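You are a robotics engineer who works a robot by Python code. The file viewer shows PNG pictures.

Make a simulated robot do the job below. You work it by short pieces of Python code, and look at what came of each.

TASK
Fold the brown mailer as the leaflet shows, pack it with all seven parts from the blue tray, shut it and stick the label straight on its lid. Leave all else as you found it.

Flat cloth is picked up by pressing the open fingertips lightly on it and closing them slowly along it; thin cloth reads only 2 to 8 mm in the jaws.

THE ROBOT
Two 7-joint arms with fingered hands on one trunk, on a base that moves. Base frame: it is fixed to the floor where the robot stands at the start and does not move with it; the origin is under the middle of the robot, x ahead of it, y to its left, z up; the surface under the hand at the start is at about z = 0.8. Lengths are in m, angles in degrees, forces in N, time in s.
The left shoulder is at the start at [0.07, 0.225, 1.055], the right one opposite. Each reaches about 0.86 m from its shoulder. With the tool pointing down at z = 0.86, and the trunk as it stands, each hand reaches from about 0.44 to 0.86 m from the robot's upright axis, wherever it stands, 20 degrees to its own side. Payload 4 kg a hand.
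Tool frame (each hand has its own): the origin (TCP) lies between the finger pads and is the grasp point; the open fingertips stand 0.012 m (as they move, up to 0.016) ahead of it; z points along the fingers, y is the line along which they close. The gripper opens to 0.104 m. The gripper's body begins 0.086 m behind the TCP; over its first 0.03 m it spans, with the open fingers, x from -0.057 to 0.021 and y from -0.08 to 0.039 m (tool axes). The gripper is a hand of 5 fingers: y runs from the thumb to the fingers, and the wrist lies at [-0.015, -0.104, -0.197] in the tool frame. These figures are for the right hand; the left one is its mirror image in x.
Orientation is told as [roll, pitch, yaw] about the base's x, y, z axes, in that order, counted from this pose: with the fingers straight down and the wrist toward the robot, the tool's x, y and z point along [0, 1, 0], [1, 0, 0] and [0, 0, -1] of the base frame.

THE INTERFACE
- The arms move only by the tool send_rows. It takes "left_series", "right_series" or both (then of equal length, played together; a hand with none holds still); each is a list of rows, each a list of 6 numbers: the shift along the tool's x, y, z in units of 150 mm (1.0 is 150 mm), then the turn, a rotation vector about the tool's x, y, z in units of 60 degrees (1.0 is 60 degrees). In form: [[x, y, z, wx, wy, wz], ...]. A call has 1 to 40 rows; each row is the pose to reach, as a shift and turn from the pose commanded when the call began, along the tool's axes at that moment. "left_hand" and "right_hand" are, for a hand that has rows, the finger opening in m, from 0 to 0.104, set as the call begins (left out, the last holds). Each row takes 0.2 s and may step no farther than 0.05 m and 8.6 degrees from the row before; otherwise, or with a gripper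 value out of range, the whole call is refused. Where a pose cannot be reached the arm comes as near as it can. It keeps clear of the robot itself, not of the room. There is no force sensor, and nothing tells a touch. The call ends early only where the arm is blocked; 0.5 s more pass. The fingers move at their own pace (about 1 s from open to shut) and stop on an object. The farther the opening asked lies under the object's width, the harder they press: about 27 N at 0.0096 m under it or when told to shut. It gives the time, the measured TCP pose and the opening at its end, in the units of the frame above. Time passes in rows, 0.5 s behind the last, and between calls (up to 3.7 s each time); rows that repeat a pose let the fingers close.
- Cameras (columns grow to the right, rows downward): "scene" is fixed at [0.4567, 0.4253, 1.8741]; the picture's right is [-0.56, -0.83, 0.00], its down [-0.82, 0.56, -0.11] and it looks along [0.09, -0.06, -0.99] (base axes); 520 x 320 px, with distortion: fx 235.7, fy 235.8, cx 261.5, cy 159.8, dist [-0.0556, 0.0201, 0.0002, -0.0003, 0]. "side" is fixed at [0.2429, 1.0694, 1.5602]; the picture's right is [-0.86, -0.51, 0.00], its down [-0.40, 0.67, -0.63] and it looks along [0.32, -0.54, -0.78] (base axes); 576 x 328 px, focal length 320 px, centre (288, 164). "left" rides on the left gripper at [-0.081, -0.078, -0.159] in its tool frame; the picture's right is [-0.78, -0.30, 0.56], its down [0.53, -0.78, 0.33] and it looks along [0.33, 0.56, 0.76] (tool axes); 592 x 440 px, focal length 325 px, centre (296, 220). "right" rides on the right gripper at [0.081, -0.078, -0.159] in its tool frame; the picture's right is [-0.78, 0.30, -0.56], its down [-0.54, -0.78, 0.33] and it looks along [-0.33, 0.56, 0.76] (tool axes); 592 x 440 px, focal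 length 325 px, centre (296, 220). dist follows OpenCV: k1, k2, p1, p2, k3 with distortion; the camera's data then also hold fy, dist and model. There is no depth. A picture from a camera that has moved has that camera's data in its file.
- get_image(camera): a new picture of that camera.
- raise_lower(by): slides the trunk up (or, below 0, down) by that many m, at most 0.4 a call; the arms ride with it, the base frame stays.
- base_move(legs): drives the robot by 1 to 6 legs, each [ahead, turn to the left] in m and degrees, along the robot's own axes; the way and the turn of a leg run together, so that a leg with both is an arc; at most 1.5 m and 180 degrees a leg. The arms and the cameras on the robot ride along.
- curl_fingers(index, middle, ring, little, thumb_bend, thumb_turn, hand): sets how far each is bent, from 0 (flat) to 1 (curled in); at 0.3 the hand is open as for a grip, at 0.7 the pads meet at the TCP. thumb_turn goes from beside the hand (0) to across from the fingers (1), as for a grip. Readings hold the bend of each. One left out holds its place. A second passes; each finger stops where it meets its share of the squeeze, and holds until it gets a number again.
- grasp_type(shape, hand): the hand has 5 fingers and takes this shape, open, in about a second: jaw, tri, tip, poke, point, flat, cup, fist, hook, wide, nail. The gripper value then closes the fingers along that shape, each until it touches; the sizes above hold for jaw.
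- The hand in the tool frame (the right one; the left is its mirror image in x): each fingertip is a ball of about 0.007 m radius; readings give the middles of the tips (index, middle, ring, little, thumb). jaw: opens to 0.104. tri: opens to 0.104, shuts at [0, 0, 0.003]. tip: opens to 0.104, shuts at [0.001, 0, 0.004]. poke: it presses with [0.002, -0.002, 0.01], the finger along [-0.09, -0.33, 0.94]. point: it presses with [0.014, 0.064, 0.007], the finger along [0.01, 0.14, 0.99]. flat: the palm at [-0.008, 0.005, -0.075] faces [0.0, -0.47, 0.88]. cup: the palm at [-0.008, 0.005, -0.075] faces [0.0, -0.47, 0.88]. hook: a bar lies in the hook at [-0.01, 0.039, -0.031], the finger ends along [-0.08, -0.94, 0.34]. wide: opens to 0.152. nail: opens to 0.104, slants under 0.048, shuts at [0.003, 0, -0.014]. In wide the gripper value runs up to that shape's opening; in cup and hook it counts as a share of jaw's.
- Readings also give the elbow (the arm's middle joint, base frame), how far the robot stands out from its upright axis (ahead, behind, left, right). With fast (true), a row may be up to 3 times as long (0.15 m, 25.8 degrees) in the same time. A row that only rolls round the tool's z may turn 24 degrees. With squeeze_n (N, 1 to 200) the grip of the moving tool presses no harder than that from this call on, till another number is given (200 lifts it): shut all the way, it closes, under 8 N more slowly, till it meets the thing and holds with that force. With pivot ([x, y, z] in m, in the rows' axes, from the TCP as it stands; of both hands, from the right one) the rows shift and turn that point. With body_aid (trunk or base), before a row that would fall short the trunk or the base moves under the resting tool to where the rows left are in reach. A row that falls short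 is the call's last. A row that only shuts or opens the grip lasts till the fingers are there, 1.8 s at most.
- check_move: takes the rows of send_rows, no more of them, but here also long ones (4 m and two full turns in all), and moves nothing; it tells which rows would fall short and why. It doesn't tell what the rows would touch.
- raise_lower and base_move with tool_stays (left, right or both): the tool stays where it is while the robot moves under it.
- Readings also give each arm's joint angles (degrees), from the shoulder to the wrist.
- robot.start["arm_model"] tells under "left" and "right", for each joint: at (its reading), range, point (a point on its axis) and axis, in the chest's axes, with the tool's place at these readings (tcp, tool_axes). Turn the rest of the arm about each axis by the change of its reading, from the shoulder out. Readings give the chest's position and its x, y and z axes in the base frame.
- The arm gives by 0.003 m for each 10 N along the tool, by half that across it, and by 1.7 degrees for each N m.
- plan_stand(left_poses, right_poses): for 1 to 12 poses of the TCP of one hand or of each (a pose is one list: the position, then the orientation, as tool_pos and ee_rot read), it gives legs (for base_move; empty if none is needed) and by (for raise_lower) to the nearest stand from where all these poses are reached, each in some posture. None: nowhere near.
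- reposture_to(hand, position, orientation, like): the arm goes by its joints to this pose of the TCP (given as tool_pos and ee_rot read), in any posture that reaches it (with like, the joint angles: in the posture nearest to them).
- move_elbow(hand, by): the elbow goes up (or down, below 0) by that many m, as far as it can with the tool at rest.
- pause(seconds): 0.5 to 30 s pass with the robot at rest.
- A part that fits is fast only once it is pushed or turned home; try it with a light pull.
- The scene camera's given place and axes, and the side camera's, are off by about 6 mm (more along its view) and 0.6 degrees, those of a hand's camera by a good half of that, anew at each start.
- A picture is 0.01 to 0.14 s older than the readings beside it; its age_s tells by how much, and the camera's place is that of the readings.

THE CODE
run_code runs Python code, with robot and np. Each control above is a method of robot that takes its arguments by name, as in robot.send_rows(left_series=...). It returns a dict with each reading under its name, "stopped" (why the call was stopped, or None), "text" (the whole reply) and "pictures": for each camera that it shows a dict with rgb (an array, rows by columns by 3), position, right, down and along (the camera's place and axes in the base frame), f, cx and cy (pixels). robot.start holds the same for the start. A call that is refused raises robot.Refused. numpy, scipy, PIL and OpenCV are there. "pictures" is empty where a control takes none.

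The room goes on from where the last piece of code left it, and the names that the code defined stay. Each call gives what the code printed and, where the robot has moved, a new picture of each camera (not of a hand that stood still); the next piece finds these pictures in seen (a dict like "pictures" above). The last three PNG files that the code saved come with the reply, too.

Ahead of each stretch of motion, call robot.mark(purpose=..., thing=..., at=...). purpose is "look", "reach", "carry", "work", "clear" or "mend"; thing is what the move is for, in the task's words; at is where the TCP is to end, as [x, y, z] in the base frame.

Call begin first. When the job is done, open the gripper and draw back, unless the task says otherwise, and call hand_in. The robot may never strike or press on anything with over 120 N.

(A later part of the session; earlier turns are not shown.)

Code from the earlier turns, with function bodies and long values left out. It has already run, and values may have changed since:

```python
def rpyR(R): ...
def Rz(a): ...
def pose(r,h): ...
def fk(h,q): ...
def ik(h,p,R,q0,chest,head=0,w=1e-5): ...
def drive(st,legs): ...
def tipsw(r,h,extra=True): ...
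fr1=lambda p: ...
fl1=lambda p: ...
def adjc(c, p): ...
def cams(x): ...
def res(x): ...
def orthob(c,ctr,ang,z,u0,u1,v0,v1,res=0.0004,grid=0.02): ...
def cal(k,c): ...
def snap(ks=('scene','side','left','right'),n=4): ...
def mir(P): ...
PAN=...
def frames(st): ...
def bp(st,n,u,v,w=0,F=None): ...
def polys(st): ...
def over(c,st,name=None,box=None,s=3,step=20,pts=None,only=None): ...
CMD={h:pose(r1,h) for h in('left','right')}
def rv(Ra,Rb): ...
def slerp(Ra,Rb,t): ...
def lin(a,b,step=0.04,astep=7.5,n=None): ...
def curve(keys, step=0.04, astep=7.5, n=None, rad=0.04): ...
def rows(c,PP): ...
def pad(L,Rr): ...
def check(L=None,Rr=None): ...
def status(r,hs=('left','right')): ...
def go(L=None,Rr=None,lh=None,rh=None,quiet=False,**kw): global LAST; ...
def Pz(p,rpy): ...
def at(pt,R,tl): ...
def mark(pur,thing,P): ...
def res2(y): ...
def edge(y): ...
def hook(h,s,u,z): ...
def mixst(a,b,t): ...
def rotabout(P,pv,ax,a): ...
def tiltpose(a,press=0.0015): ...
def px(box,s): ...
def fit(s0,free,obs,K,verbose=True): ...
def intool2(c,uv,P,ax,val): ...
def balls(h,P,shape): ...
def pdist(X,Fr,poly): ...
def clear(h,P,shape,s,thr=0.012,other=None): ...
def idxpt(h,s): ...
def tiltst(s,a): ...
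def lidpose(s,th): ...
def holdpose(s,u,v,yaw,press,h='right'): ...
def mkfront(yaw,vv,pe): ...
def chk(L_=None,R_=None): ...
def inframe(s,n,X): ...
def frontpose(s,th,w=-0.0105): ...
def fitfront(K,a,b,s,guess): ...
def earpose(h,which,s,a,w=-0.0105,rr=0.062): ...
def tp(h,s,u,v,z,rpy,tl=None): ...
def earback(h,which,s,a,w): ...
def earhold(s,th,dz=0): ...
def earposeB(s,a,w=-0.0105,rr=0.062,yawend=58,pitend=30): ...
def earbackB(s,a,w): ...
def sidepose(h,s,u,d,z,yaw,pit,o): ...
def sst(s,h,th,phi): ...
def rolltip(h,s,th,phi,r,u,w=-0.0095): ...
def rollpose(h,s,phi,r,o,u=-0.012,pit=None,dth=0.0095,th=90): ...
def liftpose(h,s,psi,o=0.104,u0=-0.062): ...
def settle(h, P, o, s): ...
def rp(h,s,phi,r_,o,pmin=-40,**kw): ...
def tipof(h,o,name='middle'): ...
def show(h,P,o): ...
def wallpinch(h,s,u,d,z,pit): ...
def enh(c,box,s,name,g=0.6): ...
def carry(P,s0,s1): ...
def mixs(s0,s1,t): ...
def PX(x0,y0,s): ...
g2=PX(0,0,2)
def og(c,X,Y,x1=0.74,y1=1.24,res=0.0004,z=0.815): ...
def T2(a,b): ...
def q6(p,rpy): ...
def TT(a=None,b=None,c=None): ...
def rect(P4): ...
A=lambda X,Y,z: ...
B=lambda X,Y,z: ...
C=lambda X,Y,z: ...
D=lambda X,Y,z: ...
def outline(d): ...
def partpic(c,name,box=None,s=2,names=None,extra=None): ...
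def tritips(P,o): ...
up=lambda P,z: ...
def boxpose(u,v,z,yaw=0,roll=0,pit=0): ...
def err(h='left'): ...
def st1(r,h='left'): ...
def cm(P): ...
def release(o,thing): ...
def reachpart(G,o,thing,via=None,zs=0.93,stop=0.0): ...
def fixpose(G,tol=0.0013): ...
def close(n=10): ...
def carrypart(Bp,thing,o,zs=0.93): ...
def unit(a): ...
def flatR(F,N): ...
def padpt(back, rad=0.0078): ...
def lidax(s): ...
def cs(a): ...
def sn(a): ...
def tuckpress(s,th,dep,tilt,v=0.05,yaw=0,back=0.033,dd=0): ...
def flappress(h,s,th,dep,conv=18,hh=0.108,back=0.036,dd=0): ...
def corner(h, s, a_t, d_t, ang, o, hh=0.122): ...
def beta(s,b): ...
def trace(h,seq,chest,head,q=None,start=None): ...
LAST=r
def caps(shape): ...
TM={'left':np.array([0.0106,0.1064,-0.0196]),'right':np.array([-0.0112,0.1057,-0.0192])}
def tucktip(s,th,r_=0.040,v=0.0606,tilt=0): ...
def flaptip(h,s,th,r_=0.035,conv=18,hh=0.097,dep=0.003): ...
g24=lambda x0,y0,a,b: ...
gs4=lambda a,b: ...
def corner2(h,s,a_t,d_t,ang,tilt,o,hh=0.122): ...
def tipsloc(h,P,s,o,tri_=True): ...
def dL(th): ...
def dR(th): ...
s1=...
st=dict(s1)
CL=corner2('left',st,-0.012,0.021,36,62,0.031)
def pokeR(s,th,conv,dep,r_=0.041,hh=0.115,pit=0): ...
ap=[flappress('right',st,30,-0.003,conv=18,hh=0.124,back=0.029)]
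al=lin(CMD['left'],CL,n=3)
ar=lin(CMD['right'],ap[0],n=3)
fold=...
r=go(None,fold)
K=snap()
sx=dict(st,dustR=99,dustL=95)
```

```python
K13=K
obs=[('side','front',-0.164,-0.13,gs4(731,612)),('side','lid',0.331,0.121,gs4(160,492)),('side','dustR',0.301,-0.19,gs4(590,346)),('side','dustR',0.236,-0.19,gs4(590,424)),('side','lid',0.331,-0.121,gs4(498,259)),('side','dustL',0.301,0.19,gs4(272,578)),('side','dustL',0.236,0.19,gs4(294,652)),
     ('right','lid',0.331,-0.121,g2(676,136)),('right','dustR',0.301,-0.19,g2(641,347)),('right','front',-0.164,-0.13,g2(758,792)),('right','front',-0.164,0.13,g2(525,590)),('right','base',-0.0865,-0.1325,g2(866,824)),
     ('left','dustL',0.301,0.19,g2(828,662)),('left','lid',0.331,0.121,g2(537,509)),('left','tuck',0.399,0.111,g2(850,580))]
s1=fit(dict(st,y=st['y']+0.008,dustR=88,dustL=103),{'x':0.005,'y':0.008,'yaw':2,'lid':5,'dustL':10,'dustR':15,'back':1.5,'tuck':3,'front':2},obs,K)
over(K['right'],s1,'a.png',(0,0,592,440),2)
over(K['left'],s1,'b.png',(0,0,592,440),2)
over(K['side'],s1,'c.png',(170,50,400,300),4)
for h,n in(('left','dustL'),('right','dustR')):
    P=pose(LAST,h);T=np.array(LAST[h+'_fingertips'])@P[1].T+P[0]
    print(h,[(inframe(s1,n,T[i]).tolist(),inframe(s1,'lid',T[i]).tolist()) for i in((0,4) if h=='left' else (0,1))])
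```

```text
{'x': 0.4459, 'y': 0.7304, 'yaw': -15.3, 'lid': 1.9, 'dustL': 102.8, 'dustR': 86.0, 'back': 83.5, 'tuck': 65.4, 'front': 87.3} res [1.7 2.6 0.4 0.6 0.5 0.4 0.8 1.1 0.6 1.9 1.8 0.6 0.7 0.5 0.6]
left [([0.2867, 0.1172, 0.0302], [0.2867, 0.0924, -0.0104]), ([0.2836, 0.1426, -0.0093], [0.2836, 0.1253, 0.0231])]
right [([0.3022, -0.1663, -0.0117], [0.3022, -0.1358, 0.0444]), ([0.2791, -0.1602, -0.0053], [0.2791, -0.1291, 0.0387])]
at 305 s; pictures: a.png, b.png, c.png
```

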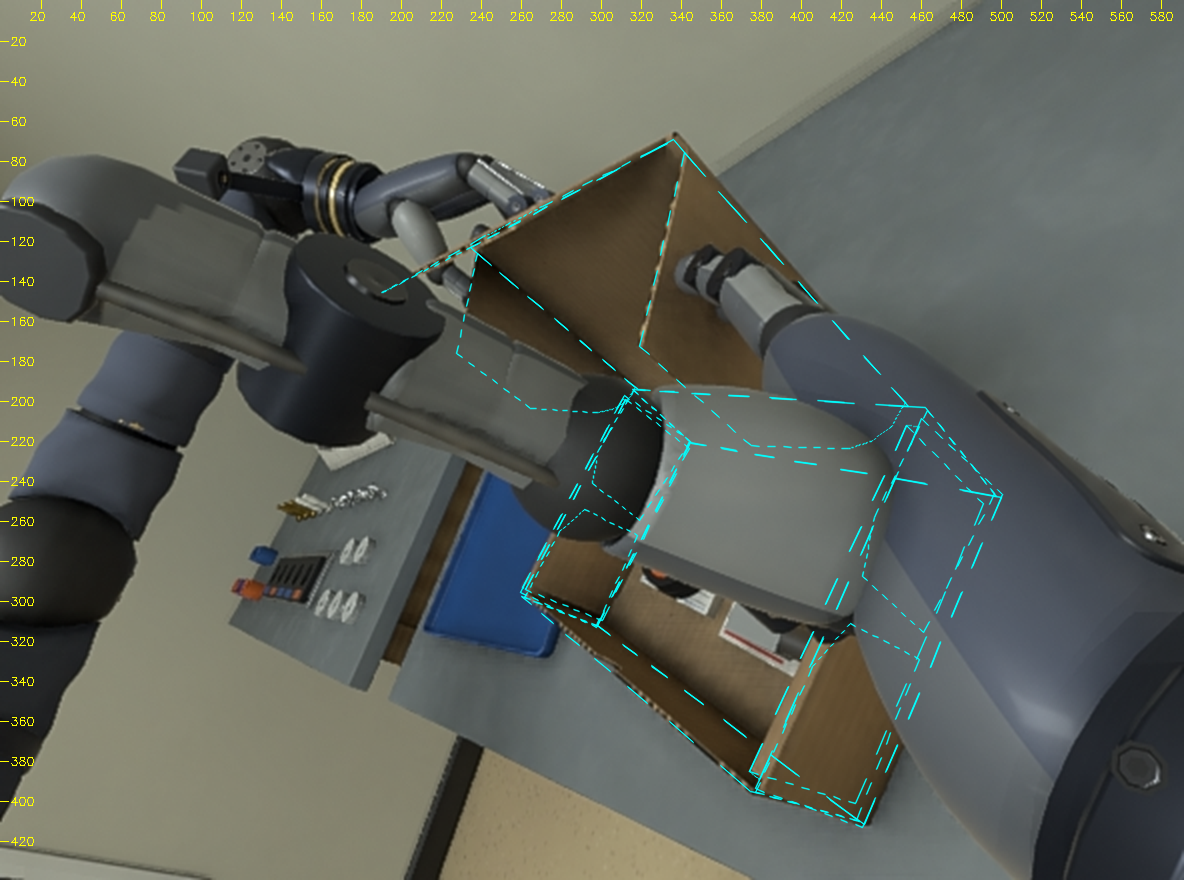

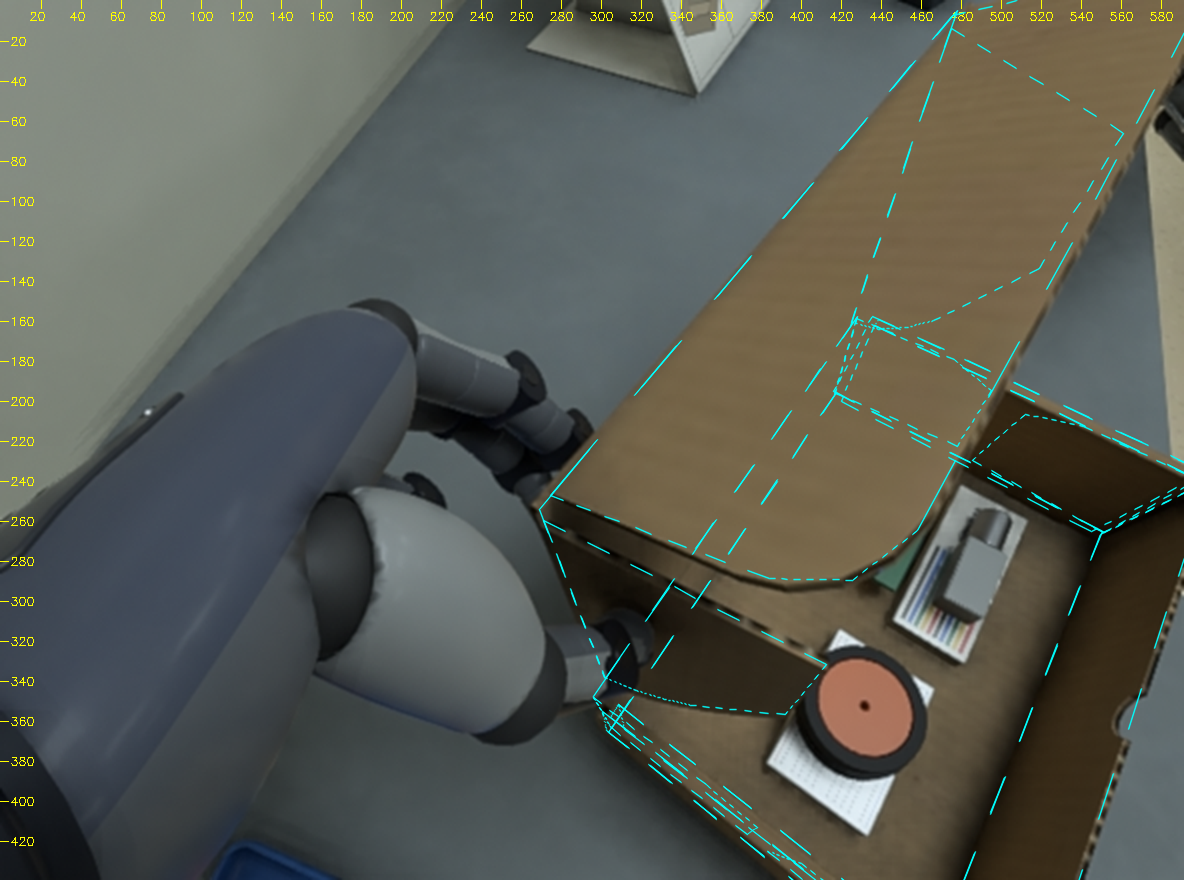

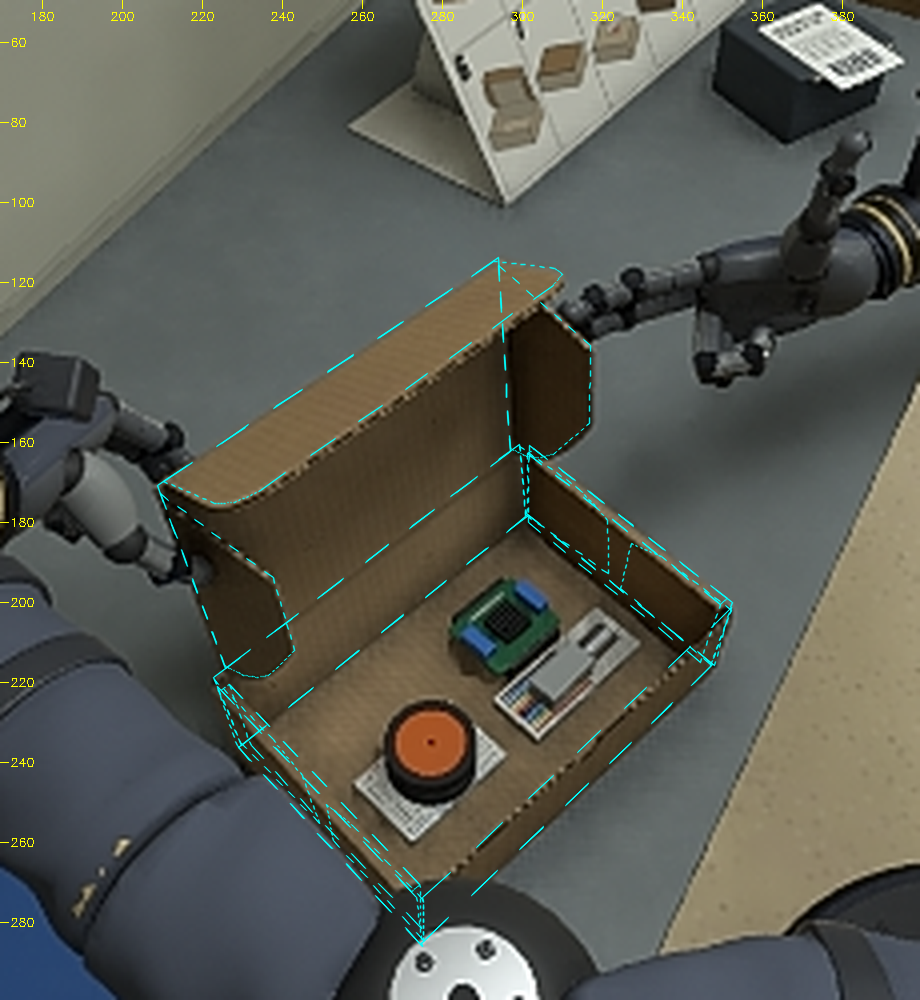

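```python
st=dict(s1);sw0=dict(st)
b0=180-st['back']-st['lid'];B=Rz(st['yaw']);hv=bp(st,'lid',0.163,0,0);axv=-B[:,1]
L0=CMD['left'];Rc=CMD['right'];tip0=Rc[0]+Rc[1]@TM['right']
def swL(b): return rotabout(L0,hv,axv,b0-b)
def swR(b,push,conv,pit):
    p=rotabout((tip0,np.eye(3)),hv,axv,b0-b)[0]+B[:,1]*push
    F=B@np.array([cs(conv)*cs(pit),sn(conv)*cs(pit),-sn(pit)]);N=B@np.array([-sn(conv),cs(conv),0])
    return at(p,flatR(F,N),TM['right'])
bs=[92,85,77,69,61,53,45,37]
SLs=[swL(b) for b in bs];SRs=[swR(b,0.008,cv,pt) for b,cv,pt in zip(bs,np.linspace(66,80,8),np.linspace(8,13,8))]
for b,a,c in zip(bs,SLs,SRs):
    s=dict(beta(st,b),dustR=96)
    print(b,a[0].round(3),rpyR(a[1]).round(0),clear('left',a,('tri',0.031),s,0.012),'|',c[0].round(3),clear('right',c,'two',s,0.015))
print(inframe(beta(st,37),'lid',SRs[-1][0]+SRs[-1][1]@TM['right']))
if chk(SLs,SRs):
    mark('work','lid',SLs[4])
    r=go(SLs[:5],SRs[:5]);print(r['right_elbow'])
    K=snap()
    sx=dict(beta(st,61),dustR=96)
    over(K['right'],sx,'a.png',(0,0,592,440),2)
    over(K['left'],sx,'b.png',(0,0,592,440),2)
    over(K['side'],sx,'c.png',(170,50,400,300),4)
```

```text
92 [0.57  0.815 1.005] [-30.   3. -50.] index-lid- 3, middle-lid- 11, thumb-dustL- -1 | [0.368 0.598 1.017] index-dustR- -2, middle-dustR+ -6
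85 [0.556 0.819 1.005] [-26.  -3. -50.] index-lid- 3, middle-lid- 11, thumb-dustL- -1 | [0.355 0.598 1.013] index-dustR- -3, middle-dustR+ -6
77 [0.539 0.823 1.002] [-21. -10. -51.] index-lid- 3, middle-lid- 11, thumb-dustL- -1 | [0.341 0.599 1.006] index-dustR- -4, middle-dustR+ -6
69 [0.523 0.828 0.996] [-17. -16. -52.] index-lid- 3, middle-lid- 11, thumb-dustL- -1 | [0.328 0.599 0.997] index-dustR- -4, middle-dustR+ -7
61 [0.508 0.832 0.989] [-11. -22. -54.] index-lid- 3, middle-lid- 11, thumb-dustL- -1 | [0.317 0.598 0.987] index-dustR- -5, middle-dustR+ -7
53 [0.494 0.836 0.979] [ -6. -29. -56.] index-lid- 3, middle-lid- 11, thumb-dustL- -1 | [0.308 0.598 0.974] index-dustR- -5, middle-dustR+ -7
45 [0.482 0.839 0.968] [  0. -34. -59.] index-lid- 3, middle-lid- 11, thumb-dustL- -1 | [0.301 0.597 0.961] index-dustR- -6, middle-dustR+ -7
37 [0.471 0.842 0.954] [  8. -40. -64.] index-lid- 3, middle-lid- 11, thumb-dustL- -1 | [0.296 0.595 0.946] index-lid+ 12, index-dustR- -6, middle-dustR+ -7
[ 0.2771 -0.1172  0.0385]
8 every row is in reach
l tcp [0.5065 0.8314 0.9899] [-11.4, -22.6, -53.3] err mm [-1.8 -0.4  1.1] deg [-0.2 -0.2  0.2] gap 0.0309 q [85.0, 60.9, -85.4, 92.7, -47.2, 44.9, 137.5] 
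   tips [[-0.0094, 0.0235, 0.0041], [0.0087, 0.0215, 0.0041], [0.0254, -0.0067, -0.0557], [0.0373, -0.0078, -0.0617], [-0.0013, -0.0237, 0.002]]
r tcp [0.3164 0.595  0.9883] [83.6, 8.6, 20.1] err mm [-0.9 -3.5  1.6] deg [ 0.3  0.1 -0.5] gap 0.168 q [17.6, 58.7, -36.8, 133.2, 96.5, -24.8, 54.1] 
   tips [[0.0113, 0.0959, -0.0245], [-0.0096, 0.1152, -0.0302], [-0.0239, -0.0087, -0.0631], [-0.0354, -0.0102, -0.0667], [0.1074, -0.0459, -0.0898]]
t 306.7 stopped None chest [-0.0536, 0.6146, 1.1392]
[0.1107, 0.1211, 0.9698]
at 307 s; pictures: scene, right, left, side, a.png, b.png, c.png
```

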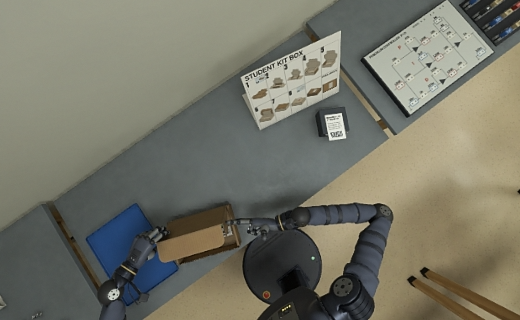

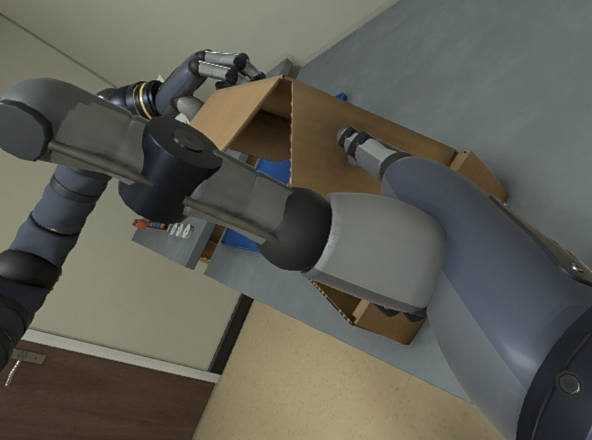

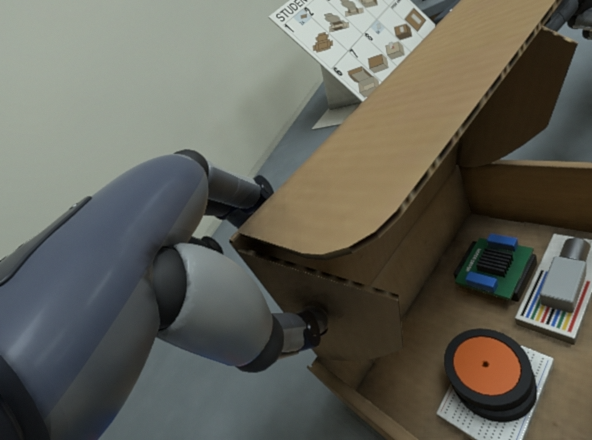

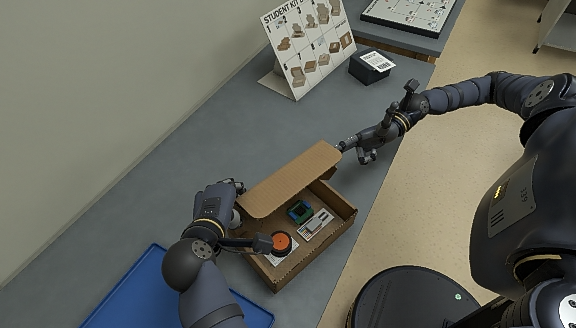

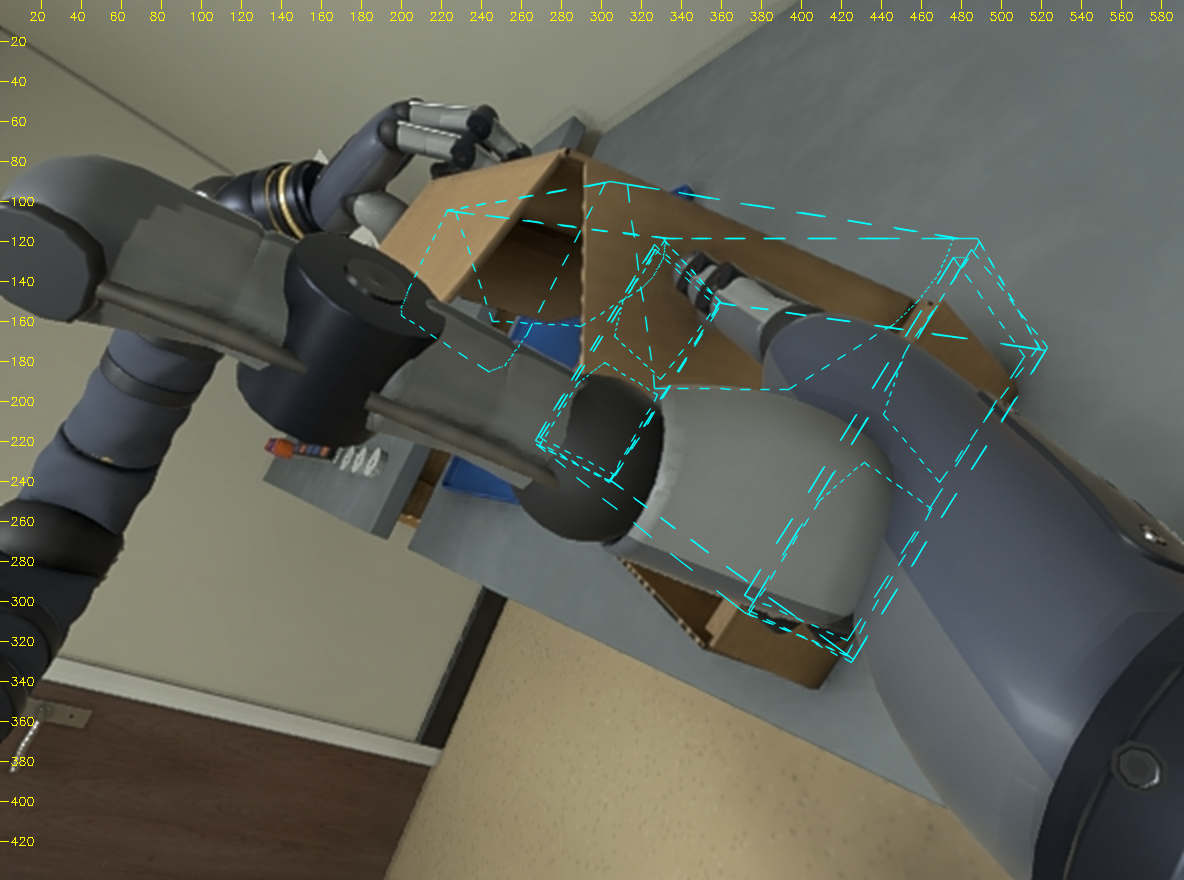

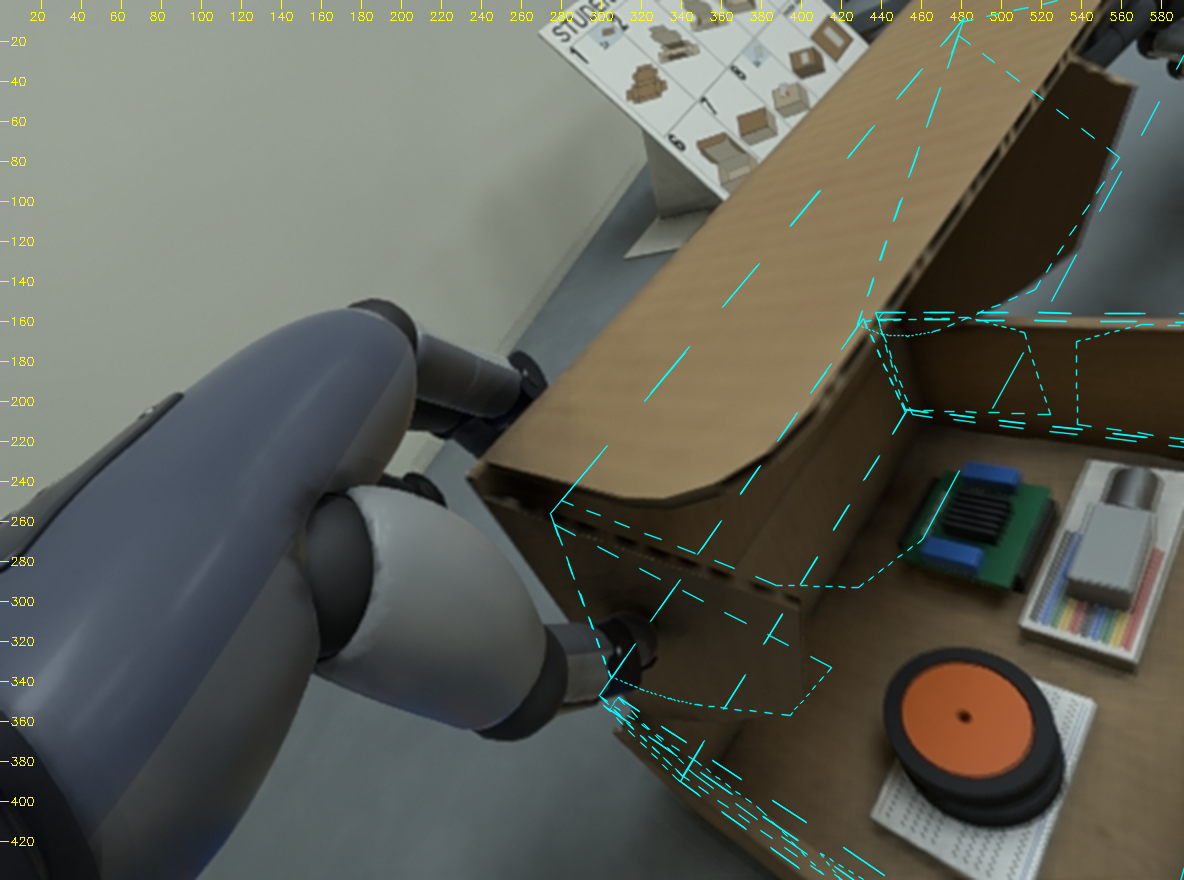

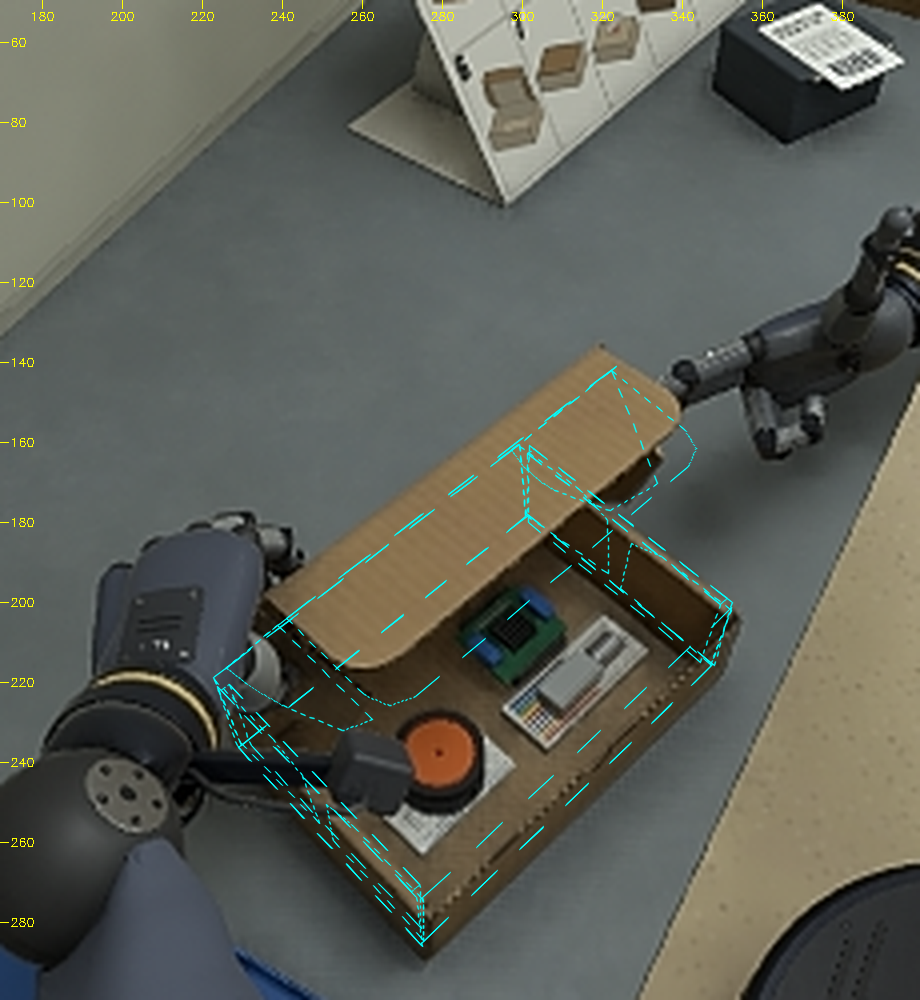

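```python
K14=K
obs=[('side','front',-0.164,-0.13,gs4(740,620)),('side','lid',0.331,0.121,gs4(263,594)),('side','lid',0.331,-0.121,gs4(602,346)),('side','base',-0.0865,0.1325,gs4(426,960)),('side','front',-0.164,0.13,gs4(430,912)),('side','dustR',0.301,-0.19,gs4(660,455)),
     ('right','lid',0.331,-0.121,g2(568,151)),('right','front',-0.164,-0.13,g2(705,647)),('right','base',-0.0865,-0.1325,g2(818,687)),('right','outR',0.088,-0.2135,g2(935,300)),('right','base',0.0865,-0.1325,g2(1018,384)),
     ('left','dustL',0.301,0.19,g2(800,598)),('left','lid',0.331,0.121,g2(472,475)),('left','tuck',0.399,0.111,g2(720,482)),('left','dustR',0.301,-0.19,g2(1132,88)),('left','dustR',0.236,-0.19,g2(1079,248)),('left','base',0.0865,-0.1265,g2(925,424))]
s1=fit(dict(st,x=st['x']-0.013,lid=22,back=86,dustR=88,dustL=103),{'x':0.01,'y':0.008,'yaw':2,'lid':10,'dustL':10,'dustR':15,'back':3,'tuck':3,'front':2,'tilt':1},obs,K)
print('beta',180-s1['back']-s1['lid'])
over(K['right'],s1,'a.png',(0,0,592,440),2)
over(K['left'],s1,'b.png',(0,0,592,440),2)
over(K['side'],s1,'c.png',(170,50,400,300),4)
def tiprep(s):
  for h,n in(('left','dustL'),('right','dustR')):
    P=pose(LAST,h);T=np.array(LAST[h+'_fingertips'])@P[1].T+P[0]
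    print(h,[(inframe(s,n,T[i]).tolist(),inframe(s,'lid',T[i]).tolist()) for i in((0,4) if h=='left' else (0,1))])
tiprep(s1)
```

```text
{'x': 0.4312, 'y': 0.739, 'yaw': -16.5, 'lid': 18.1, 'dustL': 108.6, 'dustR': 93.9, 'back': 88.8, 'tuck': 66.2, 'front': 89.2, 'tilt': 0.1} res [4.2 3.1 0.9 3.3 3.2 3.7 5.2 3.4 1.2 3.7 0.2 0.9 1.4 0.1 0.5 0.7 1.8]
beta 73.13624496036516
left [([0.2821, 0.1267, 0.0325], [0.2821, 0.0884, -0.0049]), ([0.2739, 0.1484, -0.0095], [0.2739, 0.1213, 0.029])]
right [([0.2837, -0.1522, -0.0127], [0.2837, -0.1315, 0.032]), ([0.2568, -0.1421, -0.0088], [0.2568, -0.1283, 0.0217])]
at 307 s; pictures: a.png, b.png, c.png
```

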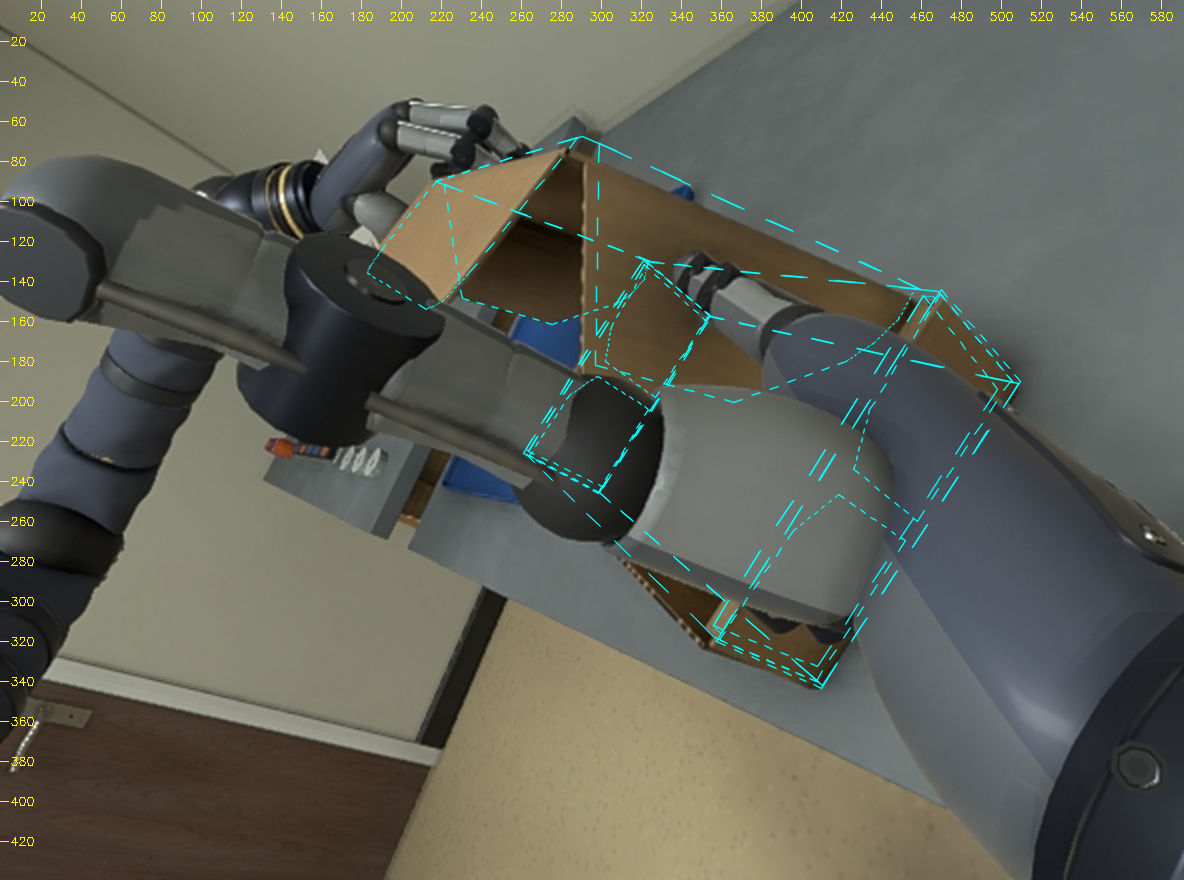

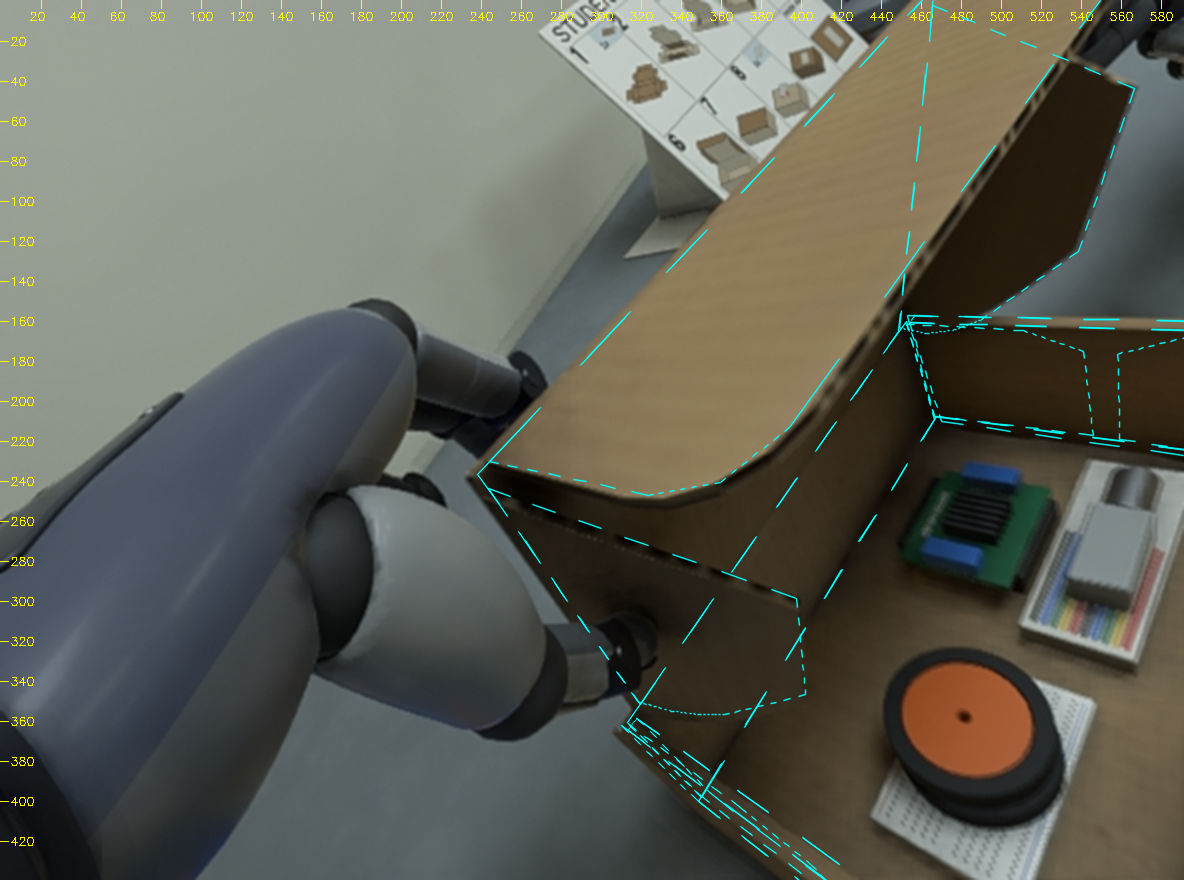

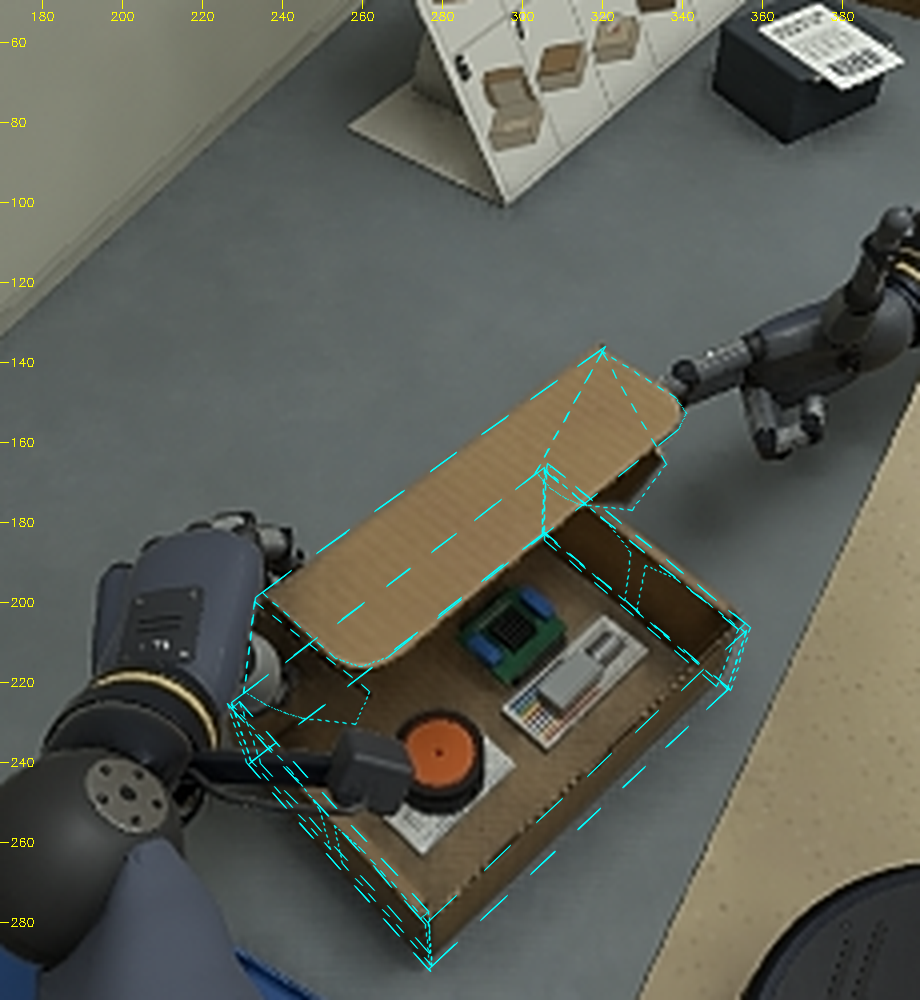

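```python
obs2=obs+[('side','base',-0.0865,-0.1325,gs4(718,678))]
s1=fit(dict(st,x=st['x']-0.013,lid=22,back=86,dustR=88,dustL=103),{'x':0.01,'y':0.008,'z':0.01,'roll':3,'yaw':2,'lid':10,'dustL':10,'dustR':15,'back':3,'tuck':3,'front':2,'tilt':4},obs2,K)
print('beta',180-s1['back']-s1['lid']);tiprep(s1)
print(np.array([bp(s1,'base',a,b) for a,b in PAN['base'][3]]).round(4))
over(K['right'],s1,'a.png',(0,0,592,440),2)
over(K['left'],s1,'b.png',(0,0,592,440),2)
over(K['side'],s1,'c.png',(190,120,380,300),5)
```

```text
{'x': 0.4323, 'y': 0.738, 'z': 0.809, 'roll': -0.3, 'yaw': -16.4, 'lid': 18.6, 'dustL': 108.8, 'dustR': 95.4, 'back': 90.1, 'tuck': 65.2, 'front': 88.1, 'tilt': -1.0} res [2.5 3.2 1.3 1.5 1.7 3.6 4.5 4.1 1.7 6.3 1.5 0.6 1.  0.3 0.6 1.1 1.8 4.2]
beta 71.25725128930011
left [([0.2805, 0.1268, 0.0329], [0.2805, 0.088, -0.0051]), ([0.2729, 0.1483, -0.0093], [0.2729, 0.121, 0.0288])]
right [([0.2815, -0.1521, -0.0138], [0.2815, -0.1318, 0.0323]), ([0.2544, -0.1426, -0.0096], [0.2544, -0.1286, 0.0224])]
[[0.3119 0.6354 0.8113]
 [0.4778 0.5864 0.8082]
 [0.5527 0.8406 0.8067]
 [0.3868 0.8895 0.8098]]
at 307 s; pictures: a.png, b.png, c.png
```

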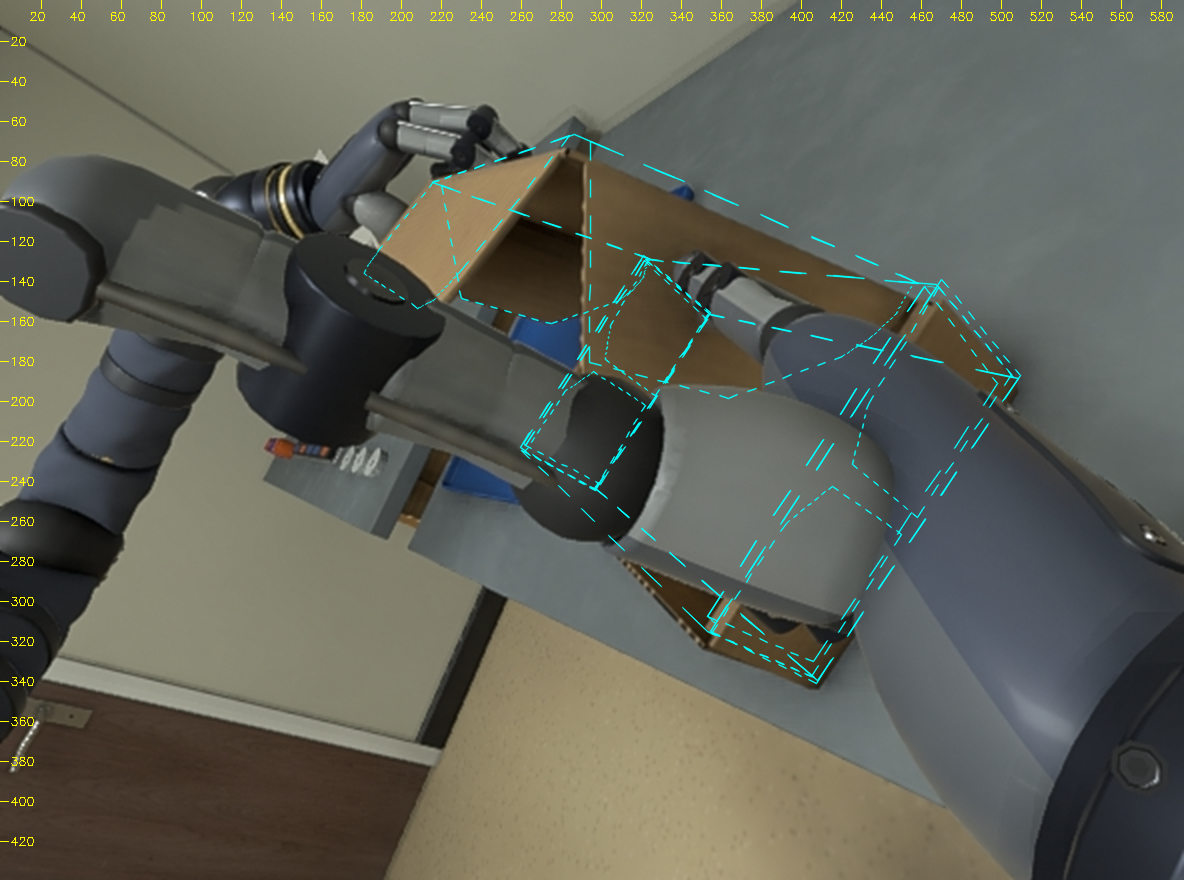

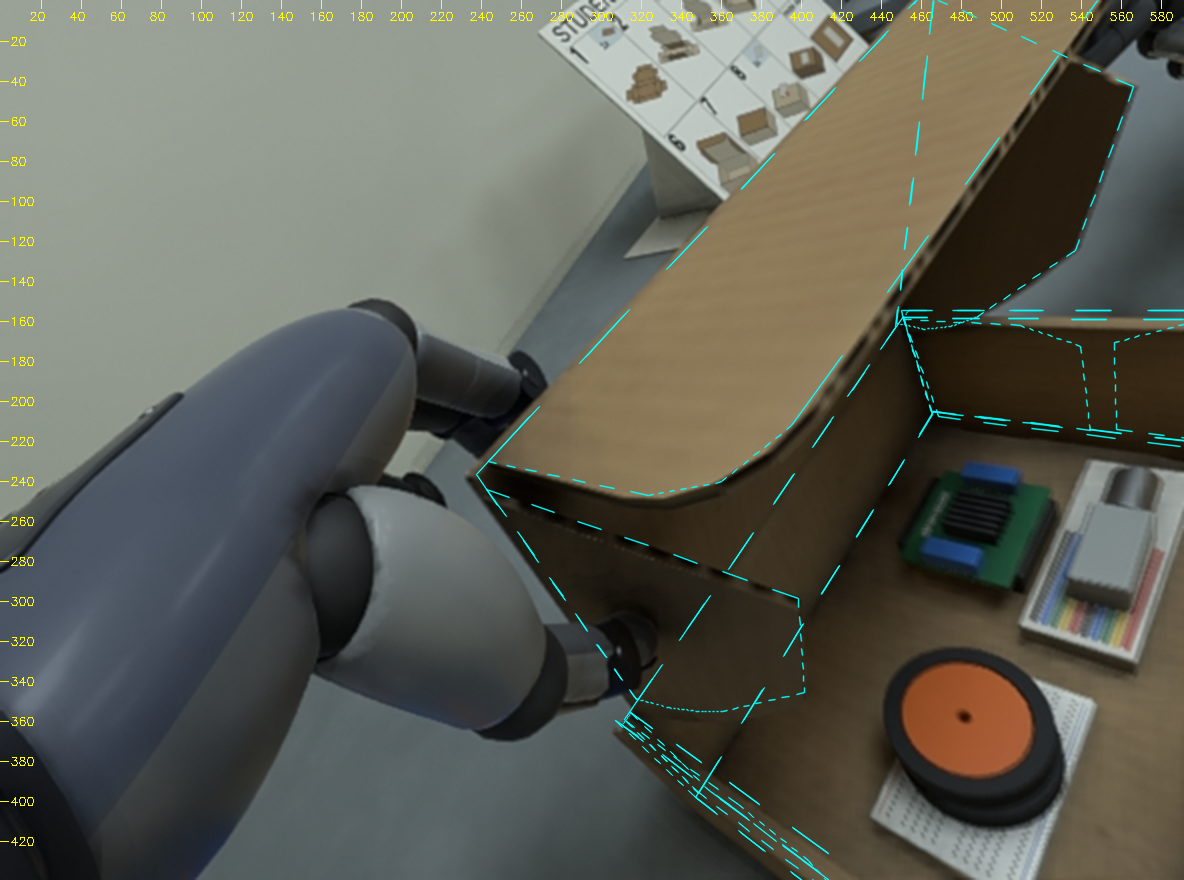

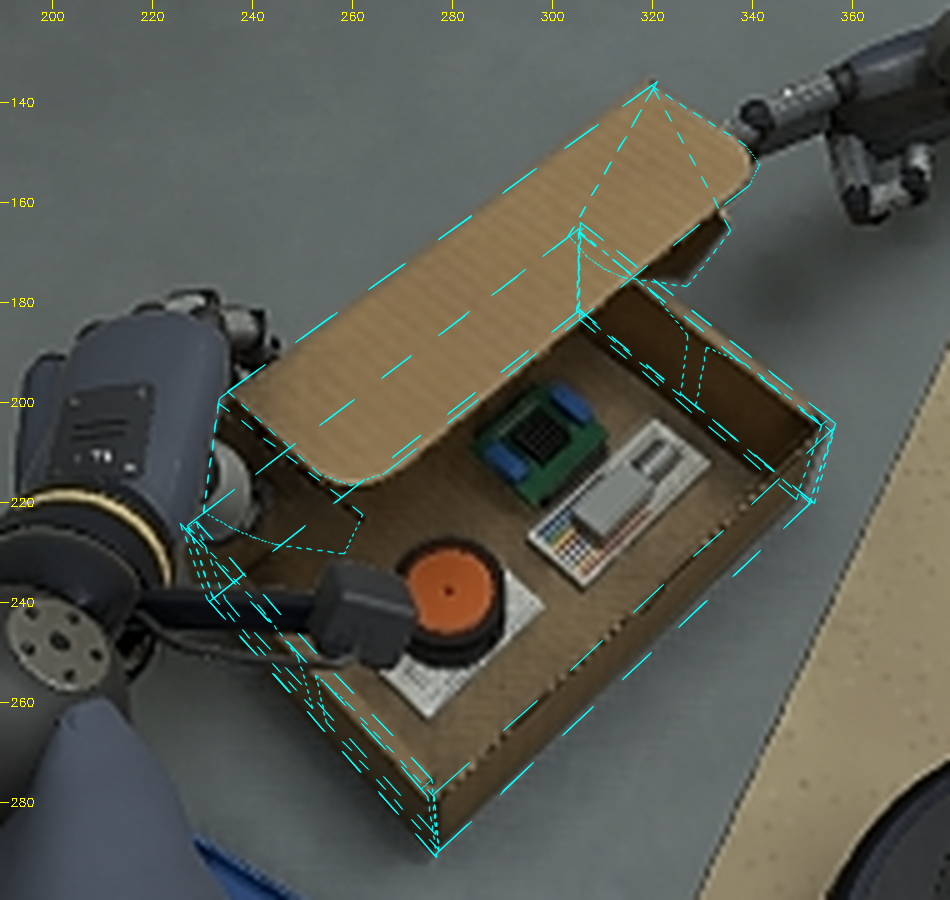

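```python
hv=bp(s1,'lid',0.163,0,0);hv[2]=0.882
st=dict(s1,z=0.805,tilt=0,roll=0,x=0.434,back=90,lid=18,front=86)
print(hv,bp(st,'lid',0.163,0,0))
b0=72;B=Rz(st['yaw']);axv=-B[:,1]
L0=CMD['left'];Rc=CMD['right'];tip0=Rc[0]+Rc[1]@TM['right']
bs=[65,58,51,44,37]
SLs=[];SRs=[]
for i,b in enumerate(bs):
    s=beta(st,b);eh=lidax(s)[0];k=(i+1)/5
    a=swL(b);a=(a[0]-eh*0.004*k,a[1]);c=swR(b,0.003,76+4*k,11+3*k);c=(c[0]-eh*0.002*k,c[1])
    SLs.append(a);SRs.append(c)
    print(b,a[0].round(3),rpyR(a[1]).round(0),clear('left',a,('tri',0.031),s,0.012),'|',c[0].round(3),rpyR(c[1]).round(0),clear('right',c,'two',s,0.015))
if chk(SLs,SRs):
    mark('work','lid',SLs[-1])
    r=go(SLs,SRs);print(r['right_elbow'])
    K=snap()
    sx=beta(st,37)
    over(K['right'],sx,'a.png',(0,0,592,440),2)
    over(K['left'],sx,'b.png',(0,0,592,440),2)
    over(K['side'],sx,'c.png',(190,120,380,300),5)
```

```text
[0.51652025 0.71361089 0.882     ] [0.51696766 0.71352862 0.8815    ]
65 [0.496 0.835 0.982] [ -7. -28. -56.] palm-lid- 12, index-lid- -1, middle-lid- 8, index-tuck- 6, thumb-dustL- -1 | [0.31  0.601 0.979] [83.  9. 22.] index-dustR- -4, middle-dustR+ -7
58 [0.486 0.839 0.974] [ -1. -33. -58.] palm-lid- 11, index-lid- -1, middle-lid- 8, palm-tuck- 12, index-tuck- 6, thumb-dustL- -1 | [0.303 0.602 0.97 ] [82. 10. 23.] index-dustR- -5, middle-dustR+ -7
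51 [0.476 0.841 0.965] [  5. -38. -62.] palm-lid- 10, index-lid- -1, middle-lid- 8, palm-tuck- 11, index-tuck- 6, thumb-dustL- -1 | [0.297 0.603 0.96 ] [82. 10. 24.] index-lid+ 15, index-dustR- -5, middle-dustR+ -7
44 [0.467 0.844 0.955] [ 11. -43. -66.] palm-lid- 10, index-lid- -1, middle-lid- 9, palm-tuck- 11, index-tuck- 6, thumb-dustL- -1 | [0.292 0.603 0.949] [82. 11. 24.] index-lid+ 12, index-dustR- -6, middle-dustR+ -7
37 [0.46  0.846 0.943] [ 19. -47. -72.] palm-lid- 9, index-lid- -1, middle-lid- 9, palm-tuck- 10, index-tuck- 6, index-dustL+ 12, thumb-dustL- -1 | [0.289 0.603 0.938] [81. 11. 25.] index-lid+ 10, index-dustR- -6, middle-dustR+ -7
5 every row is in reach
l tcp [0.4594 0.8451 0.9436] [18.8, -47.3, -71.7] err mm [-0.4 -1.   0.2] deg [-0.1  0.3 -0.3] gap 0.0326 q [38.5, 72.6, -54.8, 106.7, -7.8, 28.9, 63.9] 
   tips [[-0.0087, 0.0227, 0.0036], [0.0087, 0.0215, 0.0041], [0.0254, -0.0067, -0.0557], [0.0373, -0.0078, -0.0617], [-0.0013, -0.0237, 0.002]]
r tcp [0.2885 0.5998 0.9405] [81.4, 11.1, 24.5] err mm [-0.6 -3.5  2.4] deg [ 0.   0.1 -0.6] gap 0.1676 q [13.1, 57.2, -39.0, 131.1, 100.1, -28.2, 43.8] 
   tips [[0.0111, 0.0961, -0.0255], [-0.0194, 0.1024, -0.0163], [-0.0239, -0.0087, -0.0631], [-0.0354, -0.0102, -0.0667], [0.1074, -0.0459, -0.0898]]
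t 308.6 stopped None chest [-0.0536, 0.6145, 1.1392]
[0.0996, 0.1272, 0.9581]
at 309 s; pictures: scene, right, left, side, a.png, b.png, c.png
```

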